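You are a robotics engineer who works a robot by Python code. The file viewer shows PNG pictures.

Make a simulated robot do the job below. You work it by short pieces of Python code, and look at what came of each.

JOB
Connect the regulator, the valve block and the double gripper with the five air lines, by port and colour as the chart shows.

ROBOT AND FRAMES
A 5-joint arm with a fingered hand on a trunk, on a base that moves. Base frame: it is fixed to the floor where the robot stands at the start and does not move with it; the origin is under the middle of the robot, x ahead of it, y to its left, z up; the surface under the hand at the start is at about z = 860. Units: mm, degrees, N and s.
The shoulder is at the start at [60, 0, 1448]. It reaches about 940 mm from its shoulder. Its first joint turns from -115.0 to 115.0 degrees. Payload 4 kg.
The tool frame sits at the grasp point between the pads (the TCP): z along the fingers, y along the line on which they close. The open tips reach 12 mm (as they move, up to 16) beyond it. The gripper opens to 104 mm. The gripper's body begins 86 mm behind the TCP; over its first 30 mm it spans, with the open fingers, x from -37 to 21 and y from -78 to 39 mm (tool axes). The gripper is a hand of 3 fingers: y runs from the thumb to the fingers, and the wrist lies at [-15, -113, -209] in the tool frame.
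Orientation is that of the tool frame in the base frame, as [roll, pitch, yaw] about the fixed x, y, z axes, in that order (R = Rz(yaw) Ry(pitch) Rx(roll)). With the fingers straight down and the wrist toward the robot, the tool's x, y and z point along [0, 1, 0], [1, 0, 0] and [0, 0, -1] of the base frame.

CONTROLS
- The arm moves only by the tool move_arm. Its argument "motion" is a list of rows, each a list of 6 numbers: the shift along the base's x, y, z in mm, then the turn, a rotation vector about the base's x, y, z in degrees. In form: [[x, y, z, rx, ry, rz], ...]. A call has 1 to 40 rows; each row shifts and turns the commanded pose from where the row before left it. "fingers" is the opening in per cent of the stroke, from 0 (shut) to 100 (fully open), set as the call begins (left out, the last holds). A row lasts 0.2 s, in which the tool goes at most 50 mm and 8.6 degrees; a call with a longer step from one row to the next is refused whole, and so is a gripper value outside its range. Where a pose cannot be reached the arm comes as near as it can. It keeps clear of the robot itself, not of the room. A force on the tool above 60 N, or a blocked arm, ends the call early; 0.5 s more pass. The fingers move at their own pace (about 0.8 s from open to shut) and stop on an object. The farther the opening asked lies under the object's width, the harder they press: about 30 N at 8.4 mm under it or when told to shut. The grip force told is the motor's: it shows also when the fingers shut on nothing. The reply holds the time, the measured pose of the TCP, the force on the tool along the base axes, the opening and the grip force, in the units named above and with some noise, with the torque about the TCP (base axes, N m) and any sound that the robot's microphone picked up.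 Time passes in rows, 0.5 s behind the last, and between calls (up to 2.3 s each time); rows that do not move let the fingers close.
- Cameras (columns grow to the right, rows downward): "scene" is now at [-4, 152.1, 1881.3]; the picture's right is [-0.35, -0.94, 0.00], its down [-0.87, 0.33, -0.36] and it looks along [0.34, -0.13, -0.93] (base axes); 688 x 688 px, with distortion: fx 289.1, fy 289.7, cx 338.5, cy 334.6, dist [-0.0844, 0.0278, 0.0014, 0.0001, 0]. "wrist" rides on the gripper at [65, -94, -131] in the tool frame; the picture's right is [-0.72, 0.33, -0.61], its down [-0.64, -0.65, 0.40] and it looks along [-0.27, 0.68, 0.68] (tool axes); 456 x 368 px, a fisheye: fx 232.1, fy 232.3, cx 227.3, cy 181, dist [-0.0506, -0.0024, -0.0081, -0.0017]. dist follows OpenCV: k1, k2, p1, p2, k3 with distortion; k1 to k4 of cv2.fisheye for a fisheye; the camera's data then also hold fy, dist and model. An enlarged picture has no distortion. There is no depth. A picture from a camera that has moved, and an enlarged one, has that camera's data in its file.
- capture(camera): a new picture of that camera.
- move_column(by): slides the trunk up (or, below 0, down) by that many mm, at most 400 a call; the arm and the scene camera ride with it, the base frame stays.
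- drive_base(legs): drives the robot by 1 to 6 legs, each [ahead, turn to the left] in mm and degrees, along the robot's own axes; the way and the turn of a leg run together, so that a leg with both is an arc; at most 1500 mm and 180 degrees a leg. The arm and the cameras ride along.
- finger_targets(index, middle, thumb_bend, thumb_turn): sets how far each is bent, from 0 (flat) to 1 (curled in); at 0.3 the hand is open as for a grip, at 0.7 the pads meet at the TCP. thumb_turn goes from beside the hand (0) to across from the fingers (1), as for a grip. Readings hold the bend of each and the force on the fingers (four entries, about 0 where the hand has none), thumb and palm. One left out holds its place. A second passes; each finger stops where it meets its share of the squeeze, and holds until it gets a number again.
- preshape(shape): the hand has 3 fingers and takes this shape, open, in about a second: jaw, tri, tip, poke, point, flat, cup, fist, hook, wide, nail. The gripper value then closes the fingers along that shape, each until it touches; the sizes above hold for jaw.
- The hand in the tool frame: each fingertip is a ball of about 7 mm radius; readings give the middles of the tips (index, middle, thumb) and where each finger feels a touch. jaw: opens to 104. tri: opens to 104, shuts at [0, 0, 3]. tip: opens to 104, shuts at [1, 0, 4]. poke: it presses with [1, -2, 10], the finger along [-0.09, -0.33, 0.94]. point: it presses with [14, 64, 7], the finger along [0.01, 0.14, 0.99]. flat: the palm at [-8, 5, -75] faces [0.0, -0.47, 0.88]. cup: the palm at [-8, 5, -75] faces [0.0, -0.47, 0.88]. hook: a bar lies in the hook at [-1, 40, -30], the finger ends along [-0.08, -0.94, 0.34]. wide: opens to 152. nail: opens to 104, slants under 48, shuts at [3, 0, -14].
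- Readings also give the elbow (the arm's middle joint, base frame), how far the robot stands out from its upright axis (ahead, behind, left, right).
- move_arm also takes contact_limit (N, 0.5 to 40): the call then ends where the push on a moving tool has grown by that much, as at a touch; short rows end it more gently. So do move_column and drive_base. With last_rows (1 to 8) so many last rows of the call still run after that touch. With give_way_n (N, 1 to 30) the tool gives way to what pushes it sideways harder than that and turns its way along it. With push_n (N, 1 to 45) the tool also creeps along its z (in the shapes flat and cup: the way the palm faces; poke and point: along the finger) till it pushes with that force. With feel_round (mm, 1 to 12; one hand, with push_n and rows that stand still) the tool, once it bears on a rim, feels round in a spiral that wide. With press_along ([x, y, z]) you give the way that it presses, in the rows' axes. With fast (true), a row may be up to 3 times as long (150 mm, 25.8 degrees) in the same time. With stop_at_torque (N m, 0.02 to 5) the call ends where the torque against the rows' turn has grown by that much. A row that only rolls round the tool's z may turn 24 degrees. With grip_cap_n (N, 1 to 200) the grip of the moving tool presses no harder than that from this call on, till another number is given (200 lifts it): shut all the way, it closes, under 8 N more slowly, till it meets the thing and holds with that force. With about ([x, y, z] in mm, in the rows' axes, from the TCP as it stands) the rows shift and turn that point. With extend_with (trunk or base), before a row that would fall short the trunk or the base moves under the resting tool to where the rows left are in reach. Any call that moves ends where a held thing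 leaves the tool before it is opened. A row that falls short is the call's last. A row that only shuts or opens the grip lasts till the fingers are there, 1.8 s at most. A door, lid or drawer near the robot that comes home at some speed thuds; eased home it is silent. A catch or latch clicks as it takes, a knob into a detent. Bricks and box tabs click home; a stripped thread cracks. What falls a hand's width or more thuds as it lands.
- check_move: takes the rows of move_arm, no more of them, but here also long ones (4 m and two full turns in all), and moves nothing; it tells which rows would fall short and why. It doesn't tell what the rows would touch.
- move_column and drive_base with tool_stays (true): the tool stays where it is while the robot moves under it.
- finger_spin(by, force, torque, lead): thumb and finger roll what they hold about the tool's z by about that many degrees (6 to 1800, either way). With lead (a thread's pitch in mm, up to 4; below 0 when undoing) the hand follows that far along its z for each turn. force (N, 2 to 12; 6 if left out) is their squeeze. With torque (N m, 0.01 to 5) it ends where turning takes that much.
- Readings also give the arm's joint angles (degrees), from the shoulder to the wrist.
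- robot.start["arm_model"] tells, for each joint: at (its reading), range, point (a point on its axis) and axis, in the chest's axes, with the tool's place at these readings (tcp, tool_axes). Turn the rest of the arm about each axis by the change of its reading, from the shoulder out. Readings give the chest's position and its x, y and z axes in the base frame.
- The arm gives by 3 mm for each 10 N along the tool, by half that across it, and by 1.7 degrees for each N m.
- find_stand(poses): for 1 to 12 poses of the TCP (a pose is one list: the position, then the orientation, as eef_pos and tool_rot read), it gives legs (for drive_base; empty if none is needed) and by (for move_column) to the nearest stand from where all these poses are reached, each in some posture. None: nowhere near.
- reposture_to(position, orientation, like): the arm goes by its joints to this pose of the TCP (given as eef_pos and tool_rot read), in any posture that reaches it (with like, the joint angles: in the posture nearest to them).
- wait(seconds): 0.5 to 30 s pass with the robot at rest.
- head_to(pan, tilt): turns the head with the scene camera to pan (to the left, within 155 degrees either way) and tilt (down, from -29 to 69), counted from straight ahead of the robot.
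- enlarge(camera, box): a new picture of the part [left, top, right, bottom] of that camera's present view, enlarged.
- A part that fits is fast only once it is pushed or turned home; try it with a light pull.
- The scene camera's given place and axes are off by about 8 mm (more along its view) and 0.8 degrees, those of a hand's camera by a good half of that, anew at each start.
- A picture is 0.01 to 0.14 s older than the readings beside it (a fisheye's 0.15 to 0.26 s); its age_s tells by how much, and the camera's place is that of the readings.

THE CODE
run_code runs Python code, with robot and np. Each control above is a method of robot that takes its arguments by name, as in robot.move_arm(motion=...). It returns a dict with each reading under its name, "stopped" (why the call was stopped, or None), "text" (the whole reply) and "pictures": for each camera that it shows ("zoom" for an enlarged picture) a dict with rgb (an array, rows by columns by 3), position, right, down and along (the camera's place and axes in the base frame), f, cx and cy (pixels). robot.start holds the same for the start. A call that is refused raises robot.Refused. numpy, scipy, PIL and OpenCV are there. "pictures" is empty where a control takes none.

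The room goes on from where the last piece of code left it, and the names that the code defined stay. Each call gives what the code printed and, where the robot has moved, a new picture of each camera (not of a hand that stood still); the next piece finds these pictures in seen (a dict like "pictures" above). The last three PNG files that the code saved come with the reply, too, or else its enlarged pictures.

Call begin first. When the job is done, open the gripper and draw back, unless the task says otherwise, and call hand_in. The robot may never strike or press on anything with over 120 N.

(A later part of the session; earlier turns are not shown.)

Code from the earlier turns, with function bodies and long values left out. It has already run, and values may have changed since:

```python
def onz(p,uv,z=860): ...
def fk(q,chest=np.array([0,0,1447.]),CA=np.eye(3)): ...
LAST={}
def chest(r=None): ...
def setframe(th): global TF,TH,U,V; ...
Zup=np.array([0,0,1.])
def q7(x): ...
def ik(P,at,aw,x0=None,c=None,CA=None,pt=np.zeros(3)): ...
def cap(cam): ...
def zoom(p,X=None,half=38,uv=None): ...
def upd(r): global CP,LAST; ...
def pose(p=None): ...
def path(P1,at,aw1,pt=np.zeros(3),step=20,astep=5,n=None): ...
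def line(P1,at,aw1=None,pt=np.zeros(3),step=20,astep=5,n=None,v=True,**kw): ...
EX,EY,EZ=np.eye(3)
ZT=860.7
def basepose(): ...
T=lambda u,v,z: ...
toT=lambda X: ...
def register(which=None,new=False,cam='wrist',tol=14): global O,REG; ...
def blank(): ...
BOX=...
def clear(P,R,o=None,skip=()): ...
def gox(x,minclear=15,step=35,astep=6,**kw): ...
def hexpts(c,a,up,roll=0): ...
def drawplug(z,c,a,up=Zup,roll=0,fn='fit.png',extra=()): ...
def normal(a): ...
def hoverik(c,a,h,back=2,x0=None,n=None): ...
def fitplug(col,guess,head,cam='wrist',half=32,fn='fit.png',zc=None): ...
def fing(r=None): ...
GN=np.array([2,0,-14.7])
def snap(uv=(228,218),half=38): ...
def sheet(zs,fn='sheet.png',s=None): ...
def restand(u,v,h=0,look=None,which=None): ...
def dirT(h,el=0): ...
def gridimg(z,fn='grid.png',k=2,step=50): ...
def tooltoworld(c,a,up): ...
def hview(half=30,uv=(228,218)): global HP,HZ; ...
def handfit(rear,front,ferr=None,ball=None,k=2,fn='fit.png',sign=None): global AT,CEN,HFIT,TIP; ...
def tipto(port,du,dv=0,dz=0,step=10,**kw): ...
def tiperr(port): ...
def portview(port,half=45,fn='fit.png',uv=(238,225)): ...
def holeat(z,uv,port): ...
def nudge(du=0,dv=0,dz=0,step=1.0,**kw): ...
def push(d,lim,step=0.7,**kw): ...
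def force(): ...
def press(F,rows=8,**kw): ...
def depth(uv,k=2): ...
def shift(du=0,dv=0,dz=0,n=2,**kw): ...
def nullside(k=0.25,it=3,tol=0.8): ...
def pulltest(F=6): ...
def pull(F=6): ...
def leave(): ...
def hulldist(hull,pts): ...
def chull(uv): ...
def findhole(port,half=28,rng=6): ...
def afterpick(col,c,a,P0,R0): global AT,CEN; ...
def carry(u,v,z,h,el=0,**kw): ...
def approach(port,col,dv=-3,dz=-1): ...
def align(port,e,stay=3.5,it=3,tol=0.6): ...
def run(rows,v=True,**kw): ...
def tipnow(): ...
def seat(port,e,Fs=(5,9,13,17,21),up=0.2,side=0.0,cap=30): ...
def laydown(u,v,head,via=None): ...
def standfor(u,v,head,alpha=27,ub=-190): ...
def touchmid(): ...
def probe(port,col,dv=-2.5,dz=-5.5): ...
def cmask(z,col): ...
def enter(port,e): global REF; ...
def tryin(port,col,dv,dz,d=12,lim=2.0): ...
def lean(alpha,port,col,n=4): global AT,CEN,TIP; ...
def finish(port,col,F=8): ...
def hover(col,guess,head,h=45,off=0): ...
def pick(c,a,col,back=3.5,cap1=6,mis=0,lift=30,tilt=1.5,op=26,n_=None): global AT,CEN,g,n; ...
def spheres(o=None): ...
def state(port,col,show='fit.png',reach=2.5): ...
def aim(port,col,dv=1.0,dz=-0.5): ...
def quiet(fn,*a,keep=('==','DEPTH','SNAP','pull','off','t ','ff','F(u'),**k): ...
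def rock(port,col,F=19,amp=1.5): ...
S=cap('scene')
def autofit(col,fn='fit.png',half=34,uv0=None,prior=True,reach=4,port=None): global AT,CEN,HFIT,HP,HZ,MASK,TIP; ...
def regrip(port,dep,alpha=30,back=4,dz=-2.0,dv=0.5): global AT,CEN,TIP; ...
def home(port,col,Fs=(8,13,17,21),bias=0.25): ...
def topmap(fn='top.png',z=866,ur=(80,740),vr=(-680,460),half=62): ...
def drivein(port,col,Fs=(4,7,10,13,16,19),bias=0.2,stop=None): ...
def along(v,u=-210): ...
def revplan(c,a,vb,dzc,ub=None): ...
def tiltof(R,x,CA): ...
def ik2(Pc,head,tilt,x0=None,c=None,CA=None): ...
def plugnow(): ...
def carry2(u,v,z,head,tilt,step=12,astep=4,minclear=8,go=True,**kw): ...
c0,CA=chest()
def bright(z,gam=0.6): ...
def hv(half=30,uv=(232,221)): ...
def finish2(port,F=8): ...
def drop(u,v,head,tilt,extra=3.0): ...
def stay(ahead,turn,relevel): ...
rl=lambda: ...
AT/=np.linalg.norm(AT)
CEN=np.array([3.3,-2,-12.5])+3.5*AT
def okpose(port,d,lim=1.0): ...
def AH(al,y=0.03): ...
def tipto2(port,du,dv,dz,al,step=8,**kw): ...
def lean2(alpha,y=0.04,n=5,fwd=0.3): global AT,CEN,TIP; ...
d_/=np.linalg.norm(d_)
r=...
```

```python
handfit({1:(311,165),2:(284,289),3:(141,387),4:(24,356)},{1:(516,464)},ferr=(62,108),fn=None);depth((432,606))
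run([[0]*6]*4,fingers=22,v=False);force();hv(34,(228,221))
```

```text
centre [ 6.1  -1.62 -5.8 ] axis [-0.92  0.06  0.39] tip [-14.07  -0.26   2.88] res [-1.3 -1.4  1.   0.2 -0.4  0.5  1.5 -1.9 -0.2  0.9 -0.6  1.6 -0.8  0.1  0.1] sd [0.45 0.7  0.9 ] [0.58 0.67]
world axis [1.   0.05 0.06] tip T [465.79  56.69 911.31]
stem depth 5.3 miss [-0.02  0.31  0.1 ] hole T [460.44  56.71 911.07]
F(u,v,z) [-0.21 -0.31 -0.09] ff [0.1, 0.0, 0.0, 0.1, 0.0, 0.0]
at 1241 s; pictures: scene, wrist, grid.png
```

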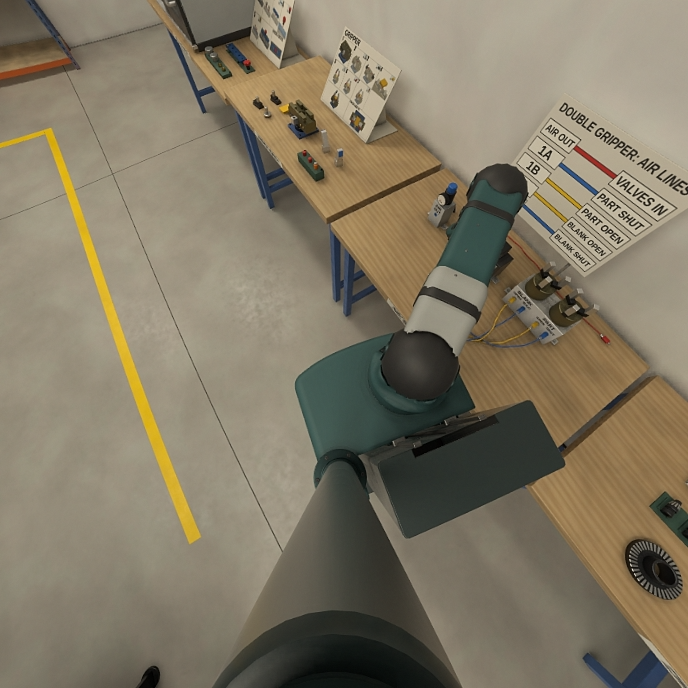

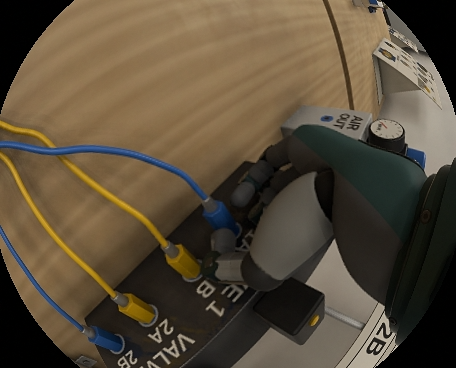

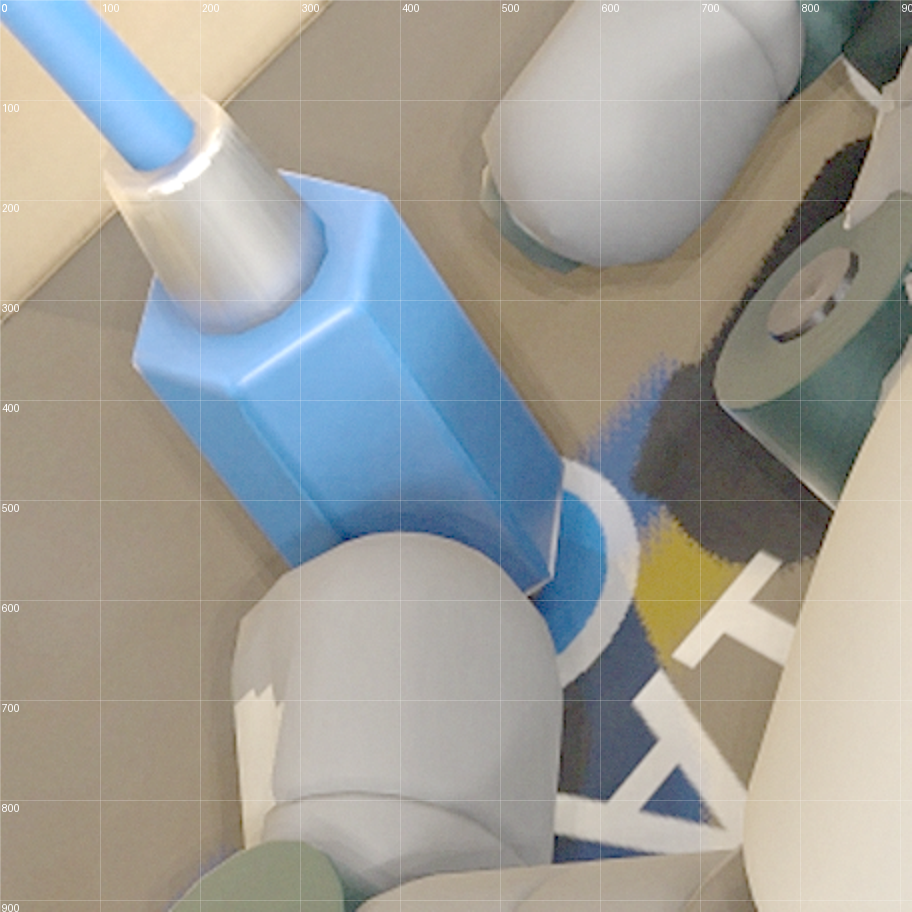

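```python
handfit({1:(387,196),2:(356,305),3:(234,390),4:(132,360)},{1:(564,460),2:(552,576)},ferr=(163,145),fn=None);depth((487,585))
P,R=pose();cw=P+R@CEN;aw=R@AT
A2=AH(29,0.0);C2=np.array([-0.6,-1.3,-12.0])
x,e=ik(cw,A2,U,pt=C2);P2,R2=fk(q7(x),*chest());print('move',(P2-P)@TF,clear(P2,R2,20),clear(P2+5*U,R2,10))
r=line(cw,A2,U,pt=C2,step=1.5,astep=1,v=False,contact_limit=3);force()
hv(34,(228,221))
```

```text
centre [ 6.05 -1.47 -5.78] axis [-0.92  0.06  0.39] tip [-14.16  -0.21   2.82] res [-2.3 -1.   2.1  0.3 -1.4  0.4  0.9 -1.1  0.6  1.1 -0.4 -0.7  0.5  1.  -0.6 -0.   0. ] sd [0.48 0.71 0.93] [0.63 0.67]
world axis [1.   0.05 0.07] tip T [465.84  56.77 911.25]
stem depth 5.5 miss [-0.01  0.07  0.02] hole T [460.39  56.57 910.9 ]
move [-2.81 -3.79 -7.65] (2.4, 'p1B', 9) (-0.2, 'valve', 6)
t 1241.7 T [453.02  54.85 905.79] F [-0.64  0.7  -0.2 ] open 23.6 grip 0.0 STOP stopped in row 2: the force on the tool changed by as much as was aske
F(u,v,z) [-2.78 -0.5  -0.44] ff [0.0, 3.7, 0.0, 0.1, 0.1, 0.0]
at 1243 s; pictures: scene, wrist, grid.png
```

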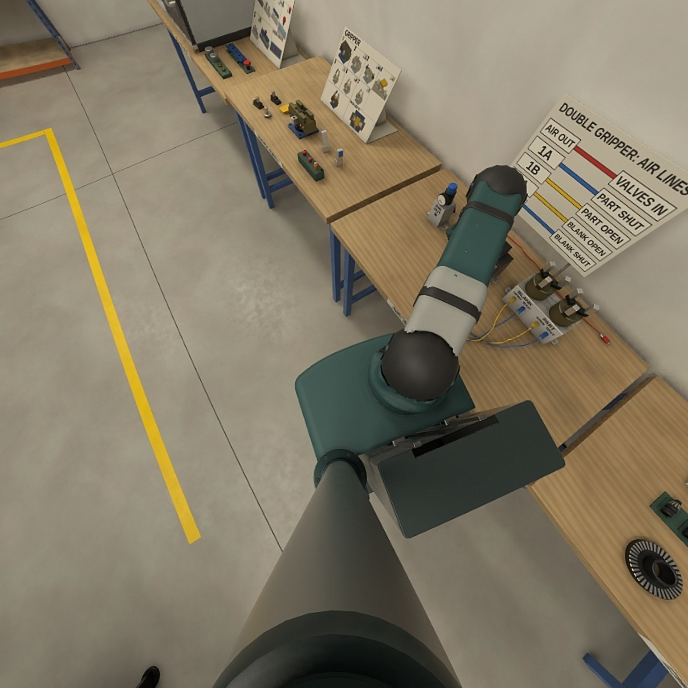

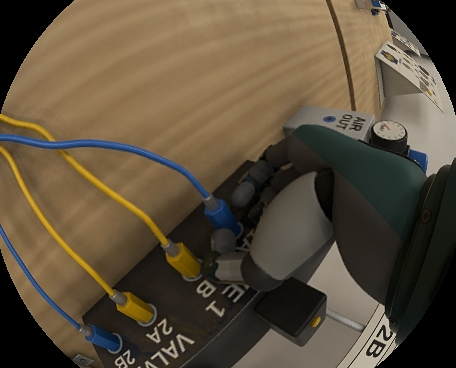

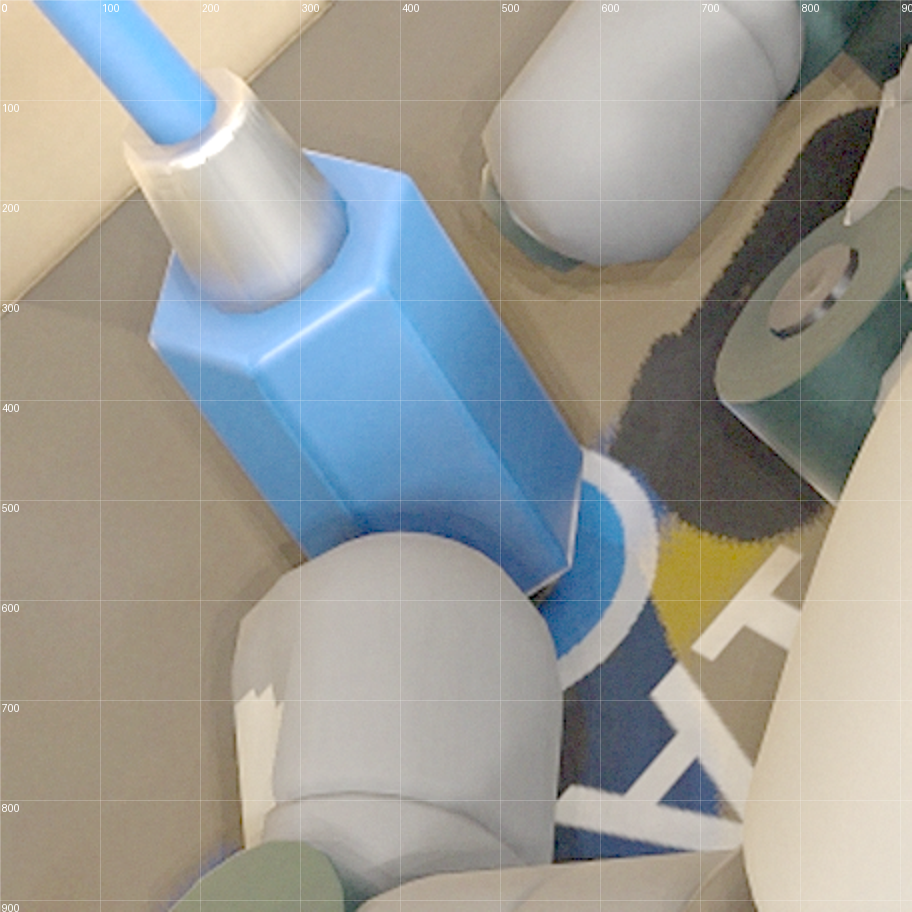

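```python
shift(-6,0,0,n=2,v=False);force()
A2=AH(31,0.0);C2=np.array([-1.5,-1.3,-11.6])
x,e=ik(cw,A2,U,pt=C2);P2,R2=fk(q7(x),*chest());print('move',(P2-pose()[0])@TF,clear(P2,R2,20),clear(P2+4*U,R2,10))
r=line(cw,A2,U,pt=C2,step=1.5,astep=1,v=False,contact_limit=3);force()
hv(34,(228,221))
```

```text
F(u,v,z) [-0.06  0.2   0.28] ff [0.0, 0.1, 0.1, 0.1, 0.0, 0.1]
move [ 0.42 -2.04 -4.22] (1.9, 'p1B', 9) (0.8, 'p1B', 9)
F(u,v,z) [0.2  0.36 0.08] ff [0.0, 0.0, 0.0, 0.0, 0.0, 0.1]
at 1247 s; pictures: scene, wrist, grid.png
```

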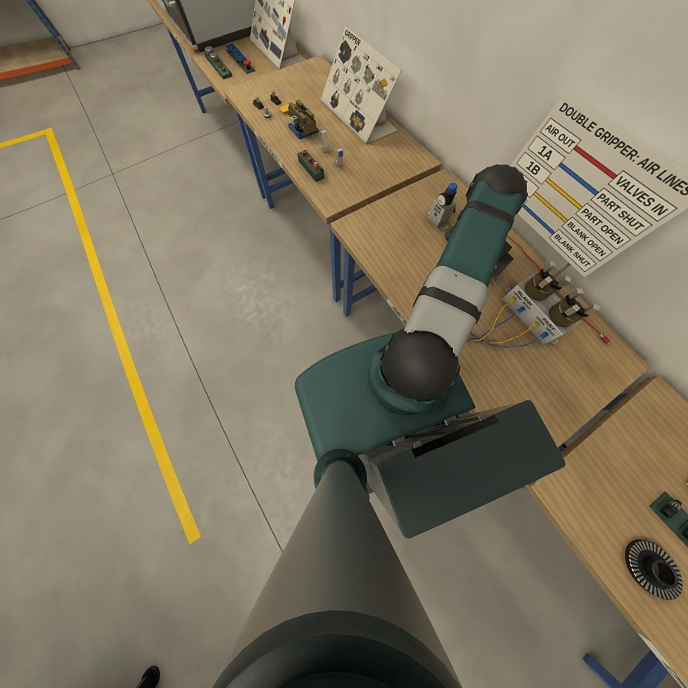

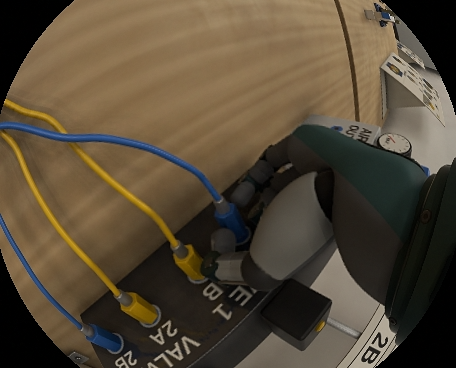

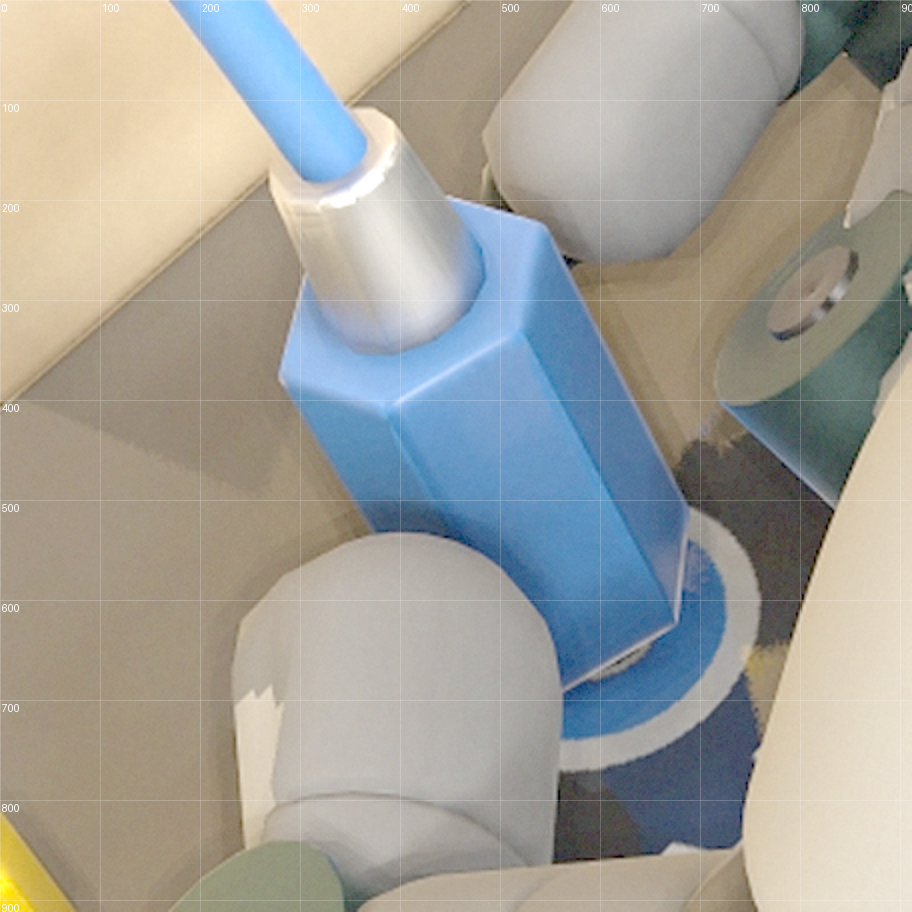

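```python
handfit({0:(447,196),1:(546,224),2:(523,332),3:(386,406),4:(279,378)},{1:(690,509),2:(676,623)},ferr=(333,152),fn=None)
run([[0]*6]*8,fingers=0,grip_cap_n=8,v=False);fing();force()
shift(0,0.8,1.4,n=2,v=False);force();hv()
```

```text
centre [  0.08  -1.19 -11.01] axis [-0.9  -0.01  0.43] tip [-19.76  -1.36  -1.5 ] res [-3.7 -1.6 -0.9 -0.4 -0.6 -0.1  0.   1.2  1.8 -3.9  1.2  1.8  0.6  0.3  1.7  2.7 -0.3 -0.1 -0.1] sd [0.45 0.63 0.78] [0.57 0.56]
world axis [1.   0.04 0.08] tip T [465.06  55.82 910.75]
   ff [6.0, 0.0, 0.1, 0.0, 6.9, 0.1] tips [[3.2, 11.7, -12.8], [-8.6, -3.3, -58.3], [3.4, -14.0, -15.1]] touch [[1.5, 5.5, -9.6], None, [3.2, -10.2, -14.2]] bend [0.74, 1.0, 0.5, 1.0]
F(u,v,z) [ 1.08 -0.6   1.2 ] ff [6.7, 0.0, 0.0, 0.0, 7.3, 0.0]
F(u,v,z) [-1.02  0.15 -2.7 ] ff [10.1, 0.0, 0.0, 0.0, 6.2, 0.0]
at 1253 s; pictures: scene, wrist, grid.png
```

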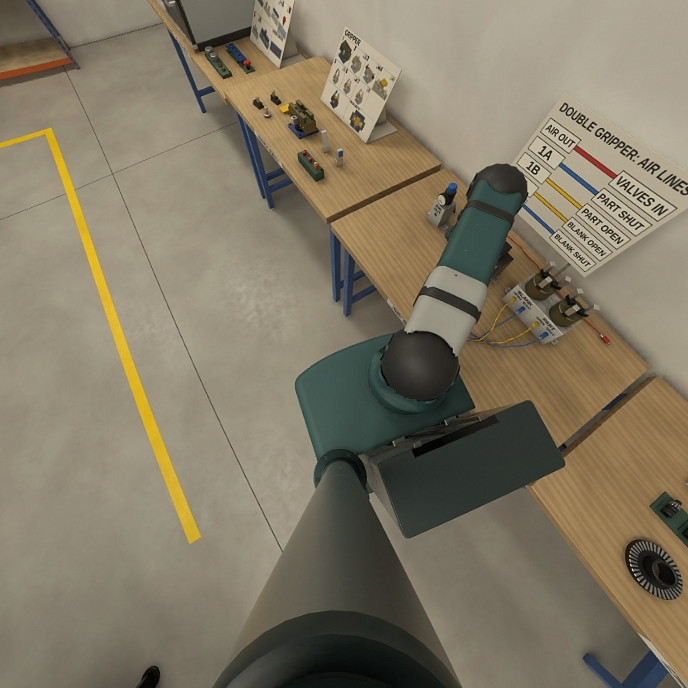

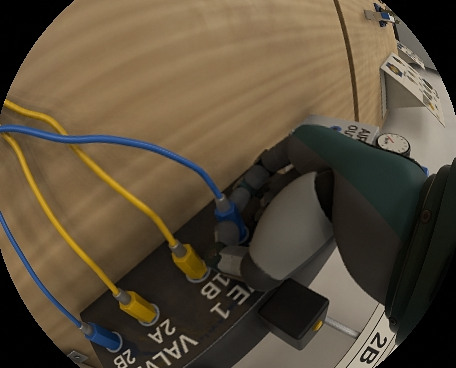

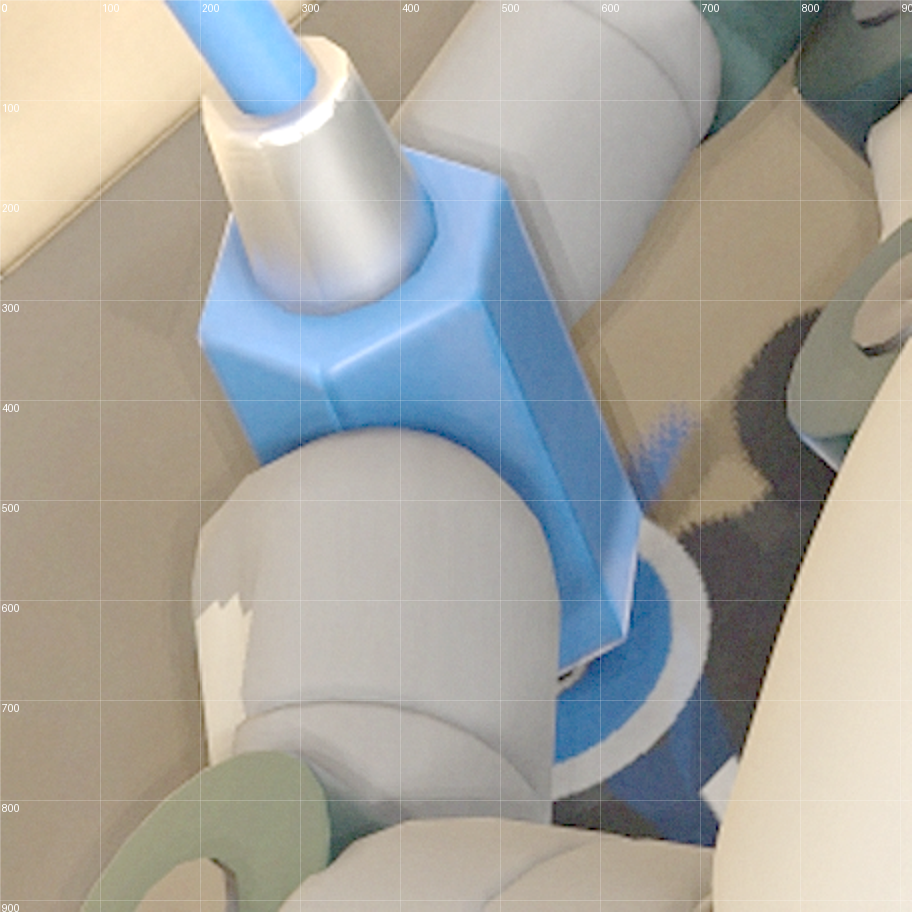

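```python
handfit({1:(503,176),2:(479,297),3:(327,374),4:(198,337)},{1:(642,513),2:(626,638)},ferr=(273,86),fn=None)
ok=home('1A','blue',Fs=(7,10,13,16,19),bias=0.15);hv()
if ok: finish2('1A')
```

```text
centre [  1.21  -1.09 -11.46] axis [-0.88 -0.03  0.48] tip [-18.04  -1.85  -0.84] res [-1.2 -0.9  0.7 -1.4 -1.6  1.8  0.2 -1.6 -0.4  0.7  0.9 -0.   1.4  1.4 -0.  -0.1 -0.1] sd [0.46 0.64 0.79] [0.54 0.52]
world axis [ 1.   -0.01  0.04] tip T [463.47  56.09 911.17]
== F 7 f [-6.08  2.01 -3.4 ] tip [464.81  55.69 910.26] ff [24.5, 0.1, 0.0, 0.0, 19.7]
== F 10 f [-10.07   0.73  -5.  ] tip [465.26  55.09 910.28] ff [29.8, 0.0, 0.0, 0.0, 25.3]
== F 13 f [-12.14   1.51  -6.1 ] tip [465.88  54.44 909.43] ff [31.7, 0.0, 0.0, 0.1, 24.9]
t 1259.4 T [456.12  51.22 900.94] F [-13.69   1.53  -6.9 ] open 8.7 grip 30.2  heard: snap
== F 16 f [-13.69   1.53  -6.9 ] tip [470.03  54.01 911.19] ff [33.2, 0.0, 0.0, 0.0, 25.8]
SNAP
F(u,v,z) [-1.08 -2.06 -3.8 ] ff [33.3, 0.0, 0.0, 0.1, 25.9, 0.0]
F(u,v,z) [-3.35  0.78 -3.56] ff [32.7, 0.0, 0.0, 0.0, 25.5, 0.0]
F(u,v,z) [-1.4  -0.13  0.24] ff [31.1, 0.0, 0.1, 0.0, 26.3, 0.1]
pull [ 6.54 -0.37 -0.1 ] [30.4, 0.1, 0.1, 0.0, 26.9] moved [-1.92 -0.42 -0.68]
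F(u,v,z) [-0.25 -0.12 -0.11] ff [0.0, 0.0, 0.1, 0.0, 0.0, 0.0]
at 1273 s; pictures: scene, wrist, grid.png, fit.png
```

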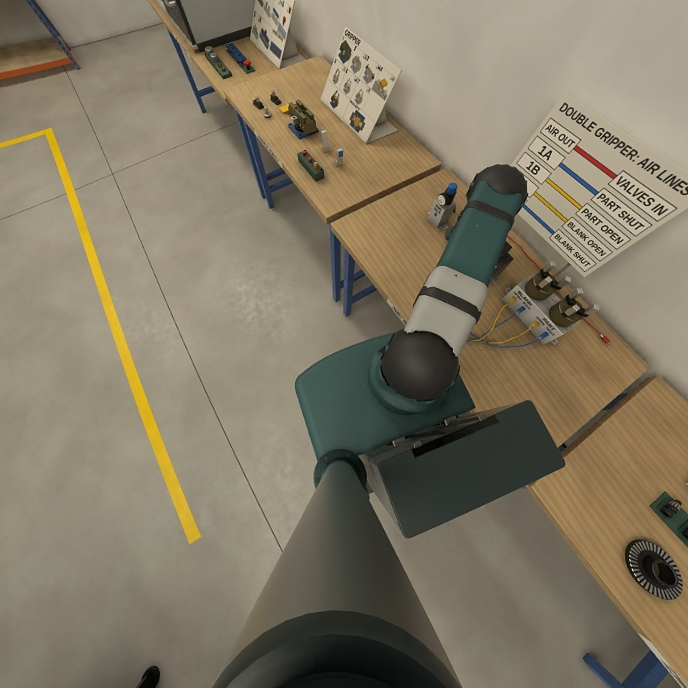

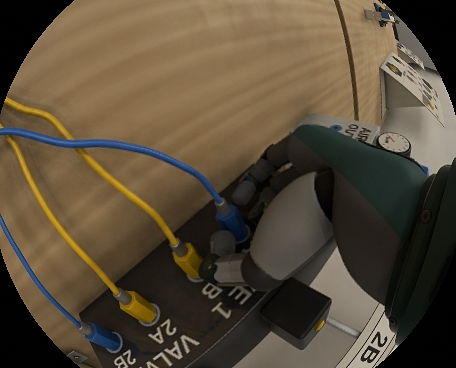

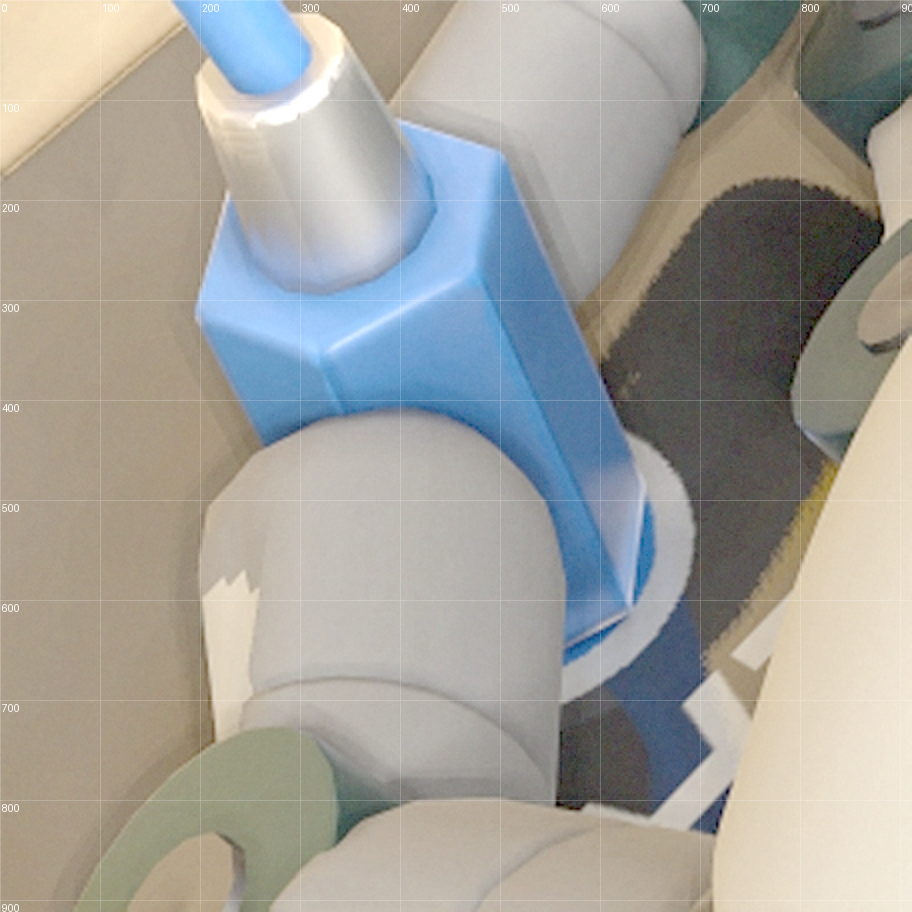

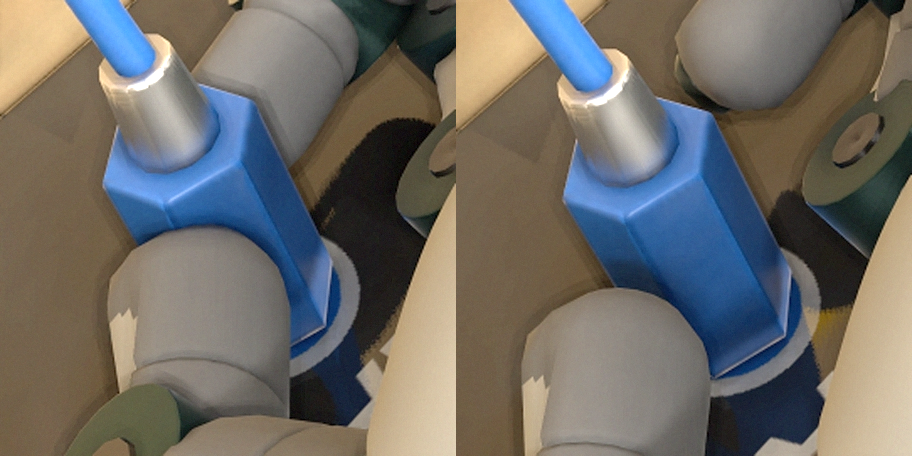

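```python
leave();BOX['p1A']=(422,457,49,65,903,919)
P,R=pose();line(P-70*U+20*Zup,AT,None,step=20,v=False)
r=upd(robot.move_column(by=float(1440-chest()[0][2])))
gox([40,58,120,-35,0],v=False)
r=upd(robot.drive_base(legs=[[0,-50]]));print(r['stopped'],np.round(basepose(),1))
gox([10,58,120,-35,0],v=False)
r=upd(robot.drive_base(legs=[[0,-50]]));print(r['stopped'],np.round(basepose(),1))
gox([-55,56,112,-35,0],v=False);upd(robot.wait(seconds=.5))
register(['AIR','IN'],new=True,tol=24);print(np.round(basepose(),1))
S=cap('scene');c0,CA=chest()
for uv in ((297,380),(345,347),(317,447),(472,400)):
    print([ (CA.T@(onz(S,uv,c0[2]-dz)-c0)).round(0).tolist() for dz in (120,200,300)])
topmap()
```

```text
t 1276.7 T [ 381.66   68.38 1000.52] F [ 0.04  0.51 -0.6 ] open 27.6 grip 0.2 
None [-144.8 -301.9   27.7]
None [-145.  -302.9  -22.3]
Traceback (most recent call last):
  File "code187", line 9, in <module>
    gox([-55,56,112,-35,0],v=False);upd(robot.wait(seconds=.5))
    ~~~^^^^^^^^^^^^^^^^^^^^^^^^^^^^
  File "code26", line 22, in gox
    if cl[0]<minclear: raise Exception(f'clearance {cl}')
                       ^^^^^^^^^^^^^^^^^^^^^^^^^^^^^^^^^^
Exception: clearance (1.9, 'jP', 3)
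at 1289 s; pictures: scene, wrist
```

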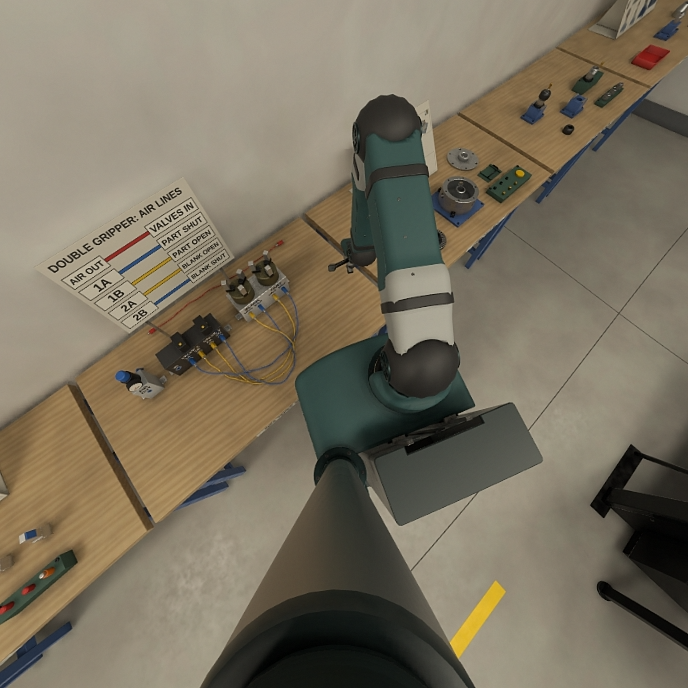

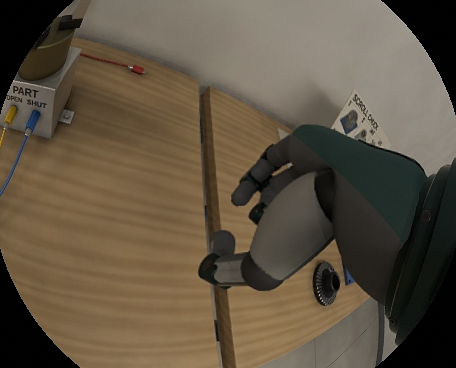

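```python
gox([10,50,124,-35,0],v=False);print(toT(pose()[0]))
gox([-52,50,124,-35,0],v=False);gox([-52,58,112,-35,0],v=False);upd(robot.wait(seconds=.5))
register(['AIR','IN'],new=True,tol=24);print(np.round(basepose(),1))
gox([-52,50,124,-35,0],v=False);gox([10,50,124,-35,0],v=False);upd(robot.wait(seconds=.5))
S=cap('scene');c0,CA=chest()
for uv in ((297,380),(345,347),(317,447),(472,400)):
    print([ (CA.T@(onz(S,uv,c0[2]-dz)-c0)).round(0).tolist() for dz in (120,200,300)])
topmap()
W=cap('wrist');z1=zoom(W,T(690,-500,865),half=50);z2=zoom(S,T(690,-500,865),half=50);sheet([z1,z2],'fit.png',600)
```

```text
[ 327.57 -570.17 1079.4 ]
before [('AIR', [-3.5, 0.6]), ('IN', [-2.9, 0.3])]
shift [ 1.12 -2.58 -0.14] res [0.09 0.06]
[-144.4 -300.4  -22.2]
[[126.0, 197.0, -120.0], [146.0, 202.0, -200.0], [170.0, 209.0, -300.0]]
[[157.0, 86.0, -120.0], [181.0, 76.0, -200.0], [211.0, 63.0, -300.0]]
[[-2.0, 199.0, -120.0], [-2.0, 205.0, -200.0], [-1.0, 212.0, -300.0]]
[[-25.0, -105.0, -120.0], [-28.0, -143.0, -200.0], [-31.0, -191.0, -300.0]]
at 1301 s; pictures: scene, wrist, top.png, fit.png
```

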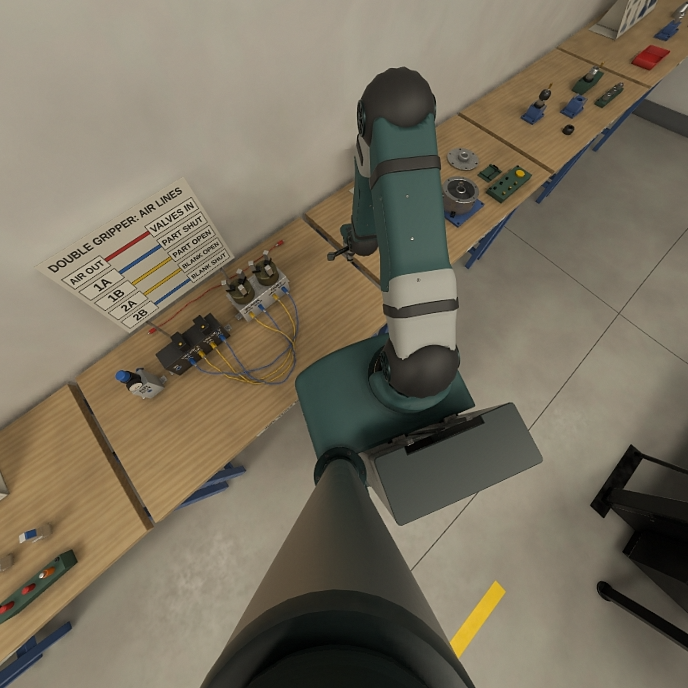

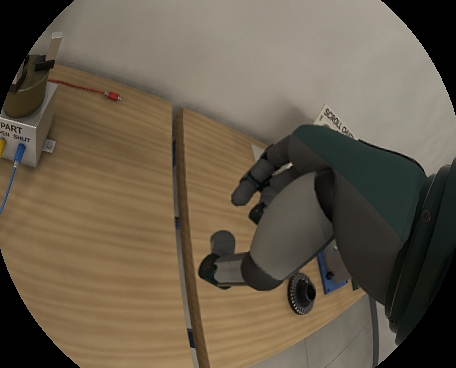

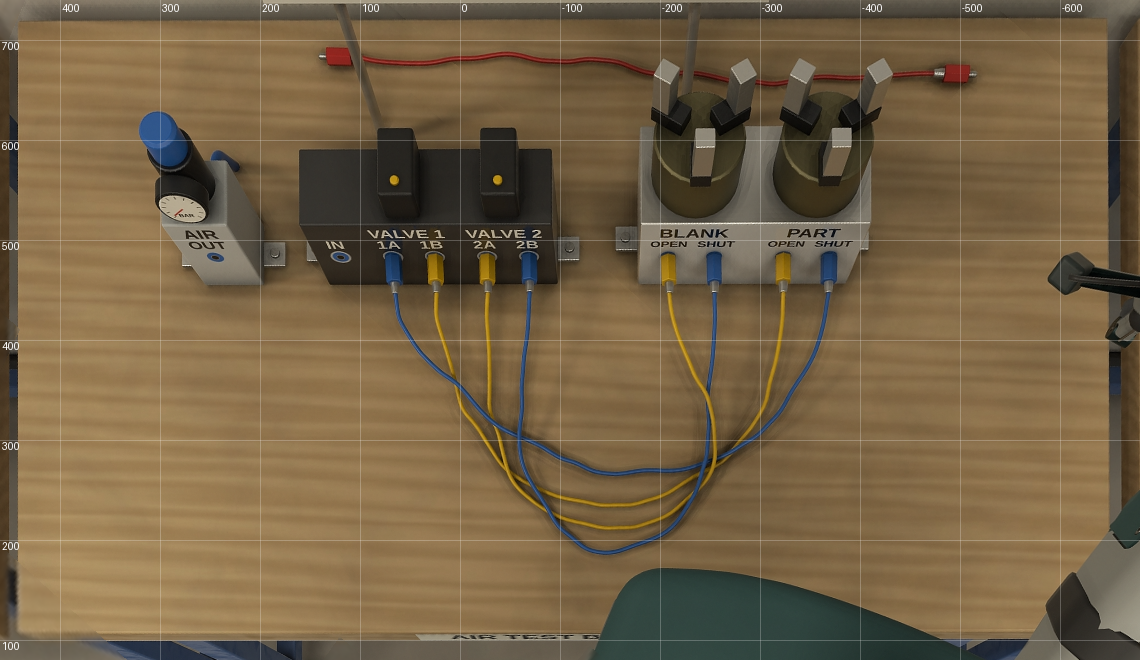

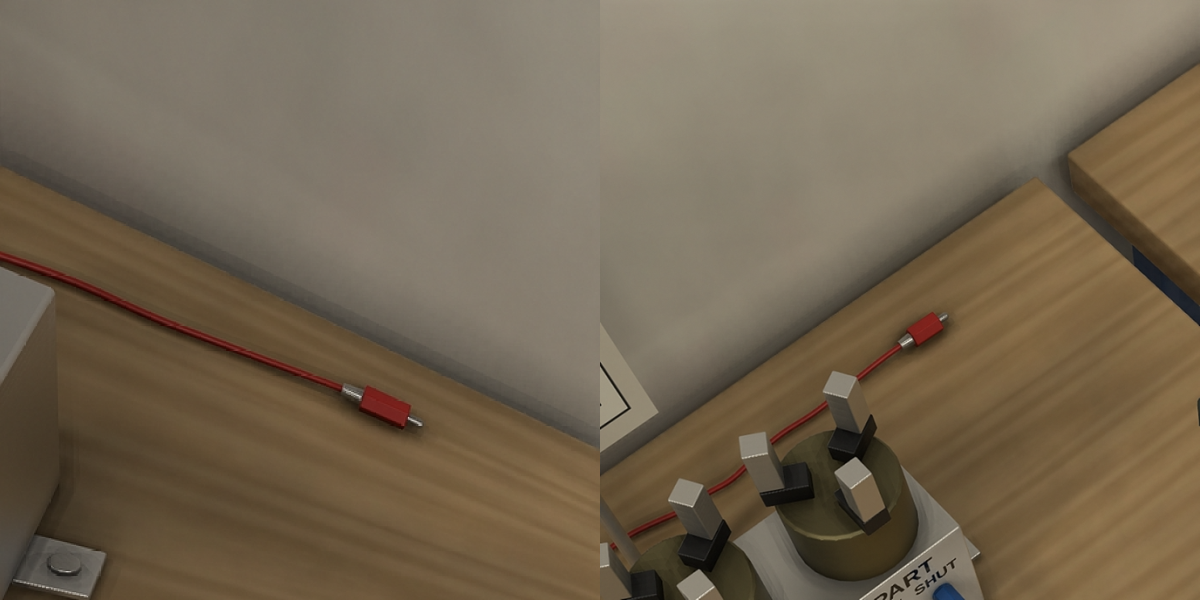

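```python
gox([-10,50,124,-35,0],v=False)
r=upd(robot.drive_base(legs=[[-60,0],[0,-46],[130,0]]));print(r['stopped'],np.round(basepose(),1))
gox([15,50,124,-35,0],v=False)
r=upd(robot.drive_base(legs=[[0,64]]));print(r['stopped'],np.round(basepose(),1),toT(pose()[0]))
gox([-42,50,124,-35,0],v=False);upd(robot.wait(seconds=.5))
register(['AIR','IN'],new=True,tol=24);print(np.round(basepose(),1))
gox([15,50,124,-35,0],v=False)
c0,CA=chest()
for zc in (1260,1220,1180):
    cc=c0.copy();cc[2]=zc;a=dirT(-90);x,e=ik(T(667,-497,ZT+7),EY,normal(a),x0=[5,90,40,-10,0],c=cc,CA=CA,pt=GN);P,R=fk(q7(x),cc,CA)
    print(zc,x.round(1),round(e,2),R.T@a,clear(P,R,22,skip=('table','wall')),clear(P,R,22,skip=('table',)))
blank()
```

```text
None [-153.1 -396.5  -68.6]
None [-153.4 -396.4   -6.4] [ 363.63 -567.57 1079.21]
before [('AIR', [-2.3, 3.7]), ('IN', [-1.2, 3.5])]
shift [2.93 2.57 0.03] res [0.21 0.18]
[-157.  -397.7   -6.5]
1260 [ 1.3 89.5 33.6 19.5 -9.8] 0.01 [-0.99  0.    0.1 ] (27.2, 'grip', 18) (1.2, 'wall', 5)
1220 [ 1.3 82.3 41.4 18.9 -9.8] 0.01 [-0.99  0.    0.1 ] (27.2, 'grip', 18) (1.2, 'wall', 5)
1180 [ 1.3 76.4 46.4 19.8 -9.8] 0.01 [-0.99  0.    0.1 ] (27.2, 'grip', 18) (1.2, 'wall', 5)
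at 1320 s; pictures: scene, wrist, blank.png
```

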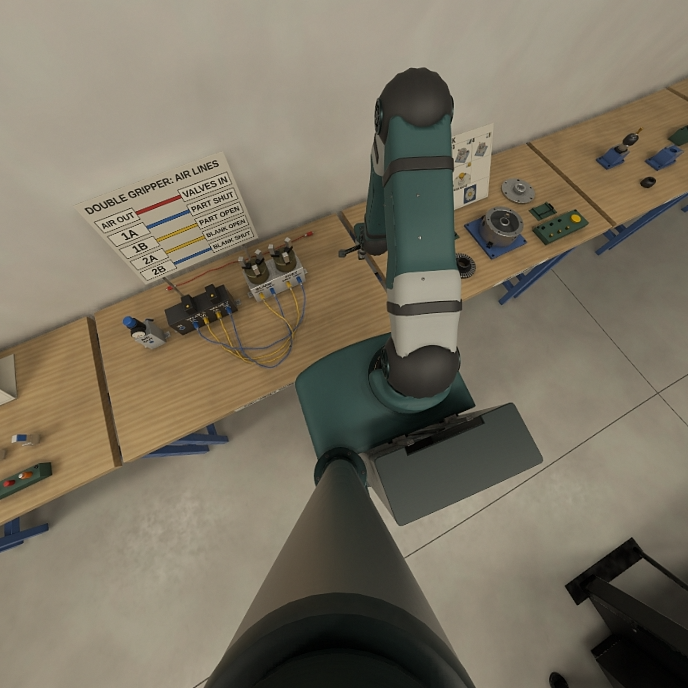

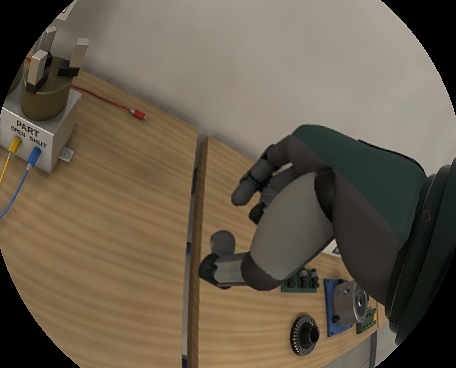

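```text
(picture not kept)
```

```python
a=dirT(-90)
line(T(480,-540,1010),EY,normal(a),pt=GN,step=20,v=False)
r=upd(robot.move_column(by=float(1230-chest()[0][2]),tool_stays=True));print(r['stopped'],toT(pose()[0]),LAST['joint angles'],'cut' in r['text'])
rows,xs=path(T(640,-500,ZT+52),EY,normal(a),GN,step=15);c0,CA=chest();print(min((clear(*fk(q7(x),c0,CA)) for x in xs),key=lambda a:a[0]))
run(rows,v=False,fingers=24);upd(robot.wait(seconds=.5))
c,a=fitplug('red',(667,-497),-90)
```

```text
None [ 479.44 -545.46  996.01] [7.6, 67.4, 0.0, 93.6, 0.0, -19.4, -17.5] False
Traceback (most recent call last):
  File "code190", line 5, in <module>
    rows,xs=path(T(640,-500,ZT+52),EY,normal(a),GN,step=15);c0,CA=chest();print(min((clear(*fk(q7(x),c0,CA)) for x in xs),key=lambda a:a[0]))
            ~~~~^^^^^^^^^^^^^^^^^^^^^^^^^^^^^^^^^^^^^^^^^^^
  File "code17", line 33, in path
    if e>0.5: raise Exception(f'IK {i}/{n} err {e:.1f} {xi}')
              ^^^^^^^^^^^^^^^^^^^^^^^^^^^^^^^^^^^^^^^^^^^^^^^
Exception: IK 13/13 err 9.9 [  1.76 111.35  12.3   17.42 -10.46]
at 1325 s; pictures: scene, wrist
```

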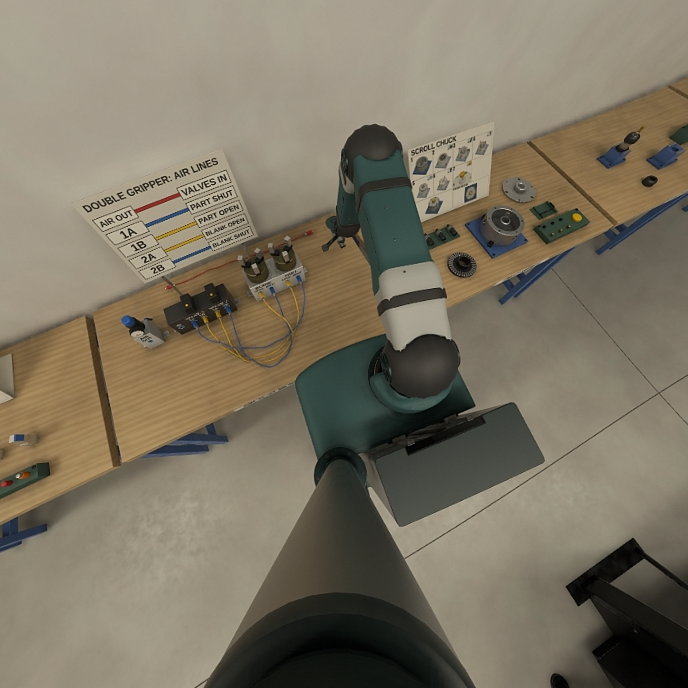

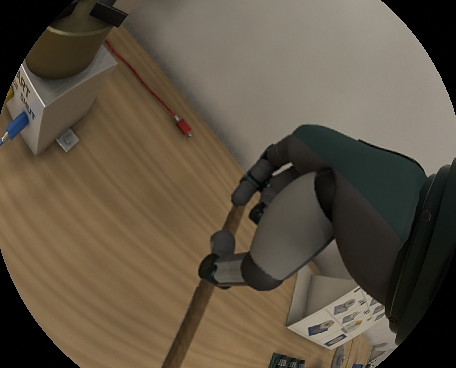

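```python
print(r['text']);print(chest()[0])
```

```text
clock: 1325.2
eef_pos: [610.1, -394.6, 996.5]
tool_rot: [179.9, 10.8, 105.3]
contact_force: [-0.3, -0.1, -0.5]
ft_torque: [0.02, 0.02, 0.02]
opening: 27.6
gripper_force: 0.0
shape: nail
bend: [0.71, 0.93, 0.5, 1.0]
finger forces: [0.0, 0.0, 0.0, 0.0, 0.1, 0.0]
fingertips: [[2.9, 20.4, -13.9], [-9.6, -4.1, -47.5], [2.6, -21.8, -15.1]]
joint angles: [7.6, 67.4, 0.0, 93.6, 0.0, -19.4, -17.5]
elbow: [343.0, -406.6, 1527.6]
out of reach, approached as far as the arm can: row 1
trunk travel left (down, up): [-945.0, 45.0]
robot x, y, heading: [-49.3, -421.8, 8.9]
stands out: [711.0, 286.0, 326.0, 326.0]
chest position: [-43.2, -423.3, 1432.8]
chest axes: [[0.9878, 0.1559, -0.0001], [-0.1559, 0.9878, -0.0001], [0.0, 0.0001, 1.0]]
head pan, tilt: [-20.5, 68.8]
stops so far: 1
[ -43.2 -423.3 1432.8]
at 1325 s; pictures: none, as the robot has not moved
```

```python
a=dirT(-90)
for i in range(2):
    line(T(500,-540,1110),EY,normal(a),pt=GN,step=20,v=False)
    r=upd(robot.move_column(by=-101));print(r['stopped'],toT(pose()[0]),chest()[0][2])
rows,xs=path(T(640,-500,ZT+52),EY,normal(a),GN,step=15);c0,CA=chest();cl=min((clear(*fk(q7(x),c0,CA)) for x in xs),key=lambda a:a[0]);print(cl)
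assert cl[0]>15
run(rows,v=False,fingers=24);upd(robot.wait(seconds=.5))
c,a=fitplug('red',(667,-497),-90)
```

```text
None [ 501.37 -545.19  994.86] 1331.4
None [ 499.75 -544.12  994.38] 1231.0
(21.9, 'jback', 18)
red u,v,head [ 664.7  -497.36  -92.85] rms 0.21
at 1335 s; pictures: scene, wrist, fit.png
```

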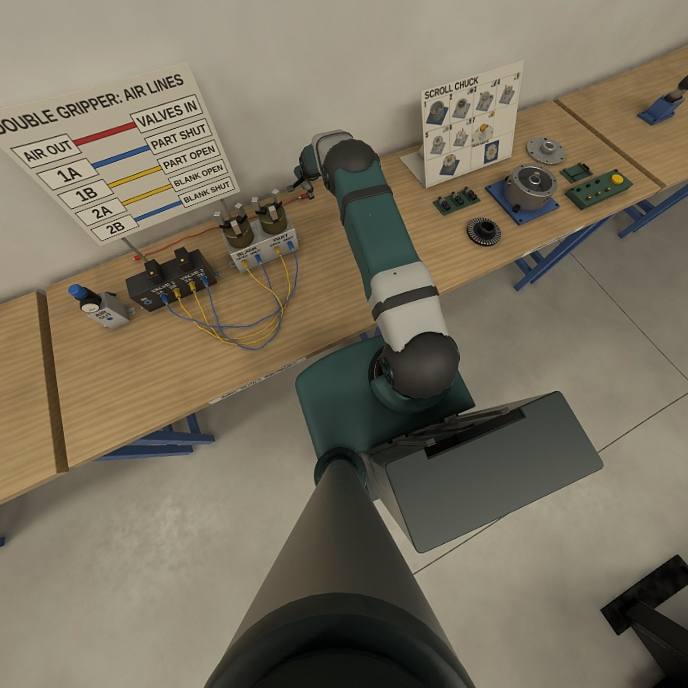

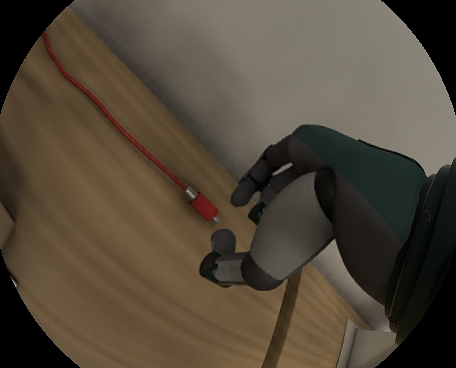

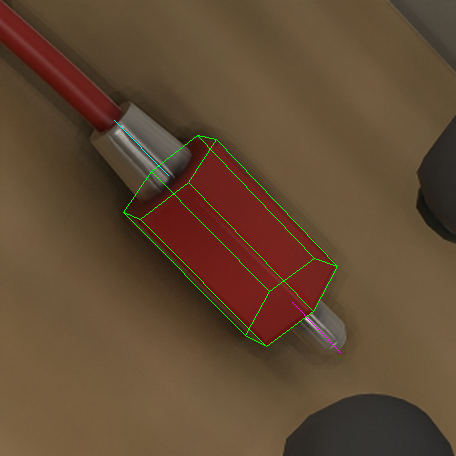

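```python
line(c-1.5*a+[0,0,30]-3*U,EY,normal(a),pt=GN,step=4,v=False,contact_limit=2,fingers=23);fing()
ok=pick(c,a,'red',back=1.5,tilt=1.5,op=23,lift=20)
print(ok,plugnow())
```

```text
ff [0.0, 0.1, 0.0, 0.0, 0.1, 0.0] tips [[2.8, 18.9, -14.5], [-8.9, -4.0, -46.8], [1.9, -20.1, -14.8]] touch None bend [0.71, 0.93, 0.5, 1.0]
   ff [1.2, 0.0, 0.0, 0.0, 1.6, 0.0] tips [[2.8, 18.9, -14.5], [-8.9, -4.0, -46.8], [1.9, -20.1, -14.8]] touch [[6.3, 15.1, -7.7], None, [2.9, -20.2, -7.9]] bend [0.72, 0.93, 0.5, 1.0]
err [-1.03 -1.    0.62] axis [-1.   -0.    0.07]
   ff [6.6, 0.0, 0.0, 0.0, 5.4, 0.0] tips [[2.5, 11.9, -13.7], [-9.5, -3.1, -57.7], [2.0, -14.0, -14.9]] touch [[3.8, 7.1, -13.1], None, [3.1, -9.8, -13.6]] bend [0.74, 1.0, 0.5, 1.0]
   ff [4.8, 0.0, 0.0, 0.1, 4.5, 0.0] tips [[2.4, 12.2, -13.2], [-9.1, -2.7, -58.9], [2.0, -14.0, -14.9]] touch [[3.1, 6.8, -12.6], None, [3.6, -9.3, -13.1]] bend [0.74, 1.0, 0.5, 1.0]
fit c [  1.31  -1.   -13.7 ] a [-1.    0.04  0.08] alpha 4.8 cost 5.7 182 world [-0.01 -1.   -0.02] pinch 13.6
True (array([ 661.75, -496.95,  885.51]), np.float64(-90.52961123455806), np.float64(-0.8967458097112126), np.float64(38.76013275954036))
at 1345 s; pictures: scene, wrist, fit2.png
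```

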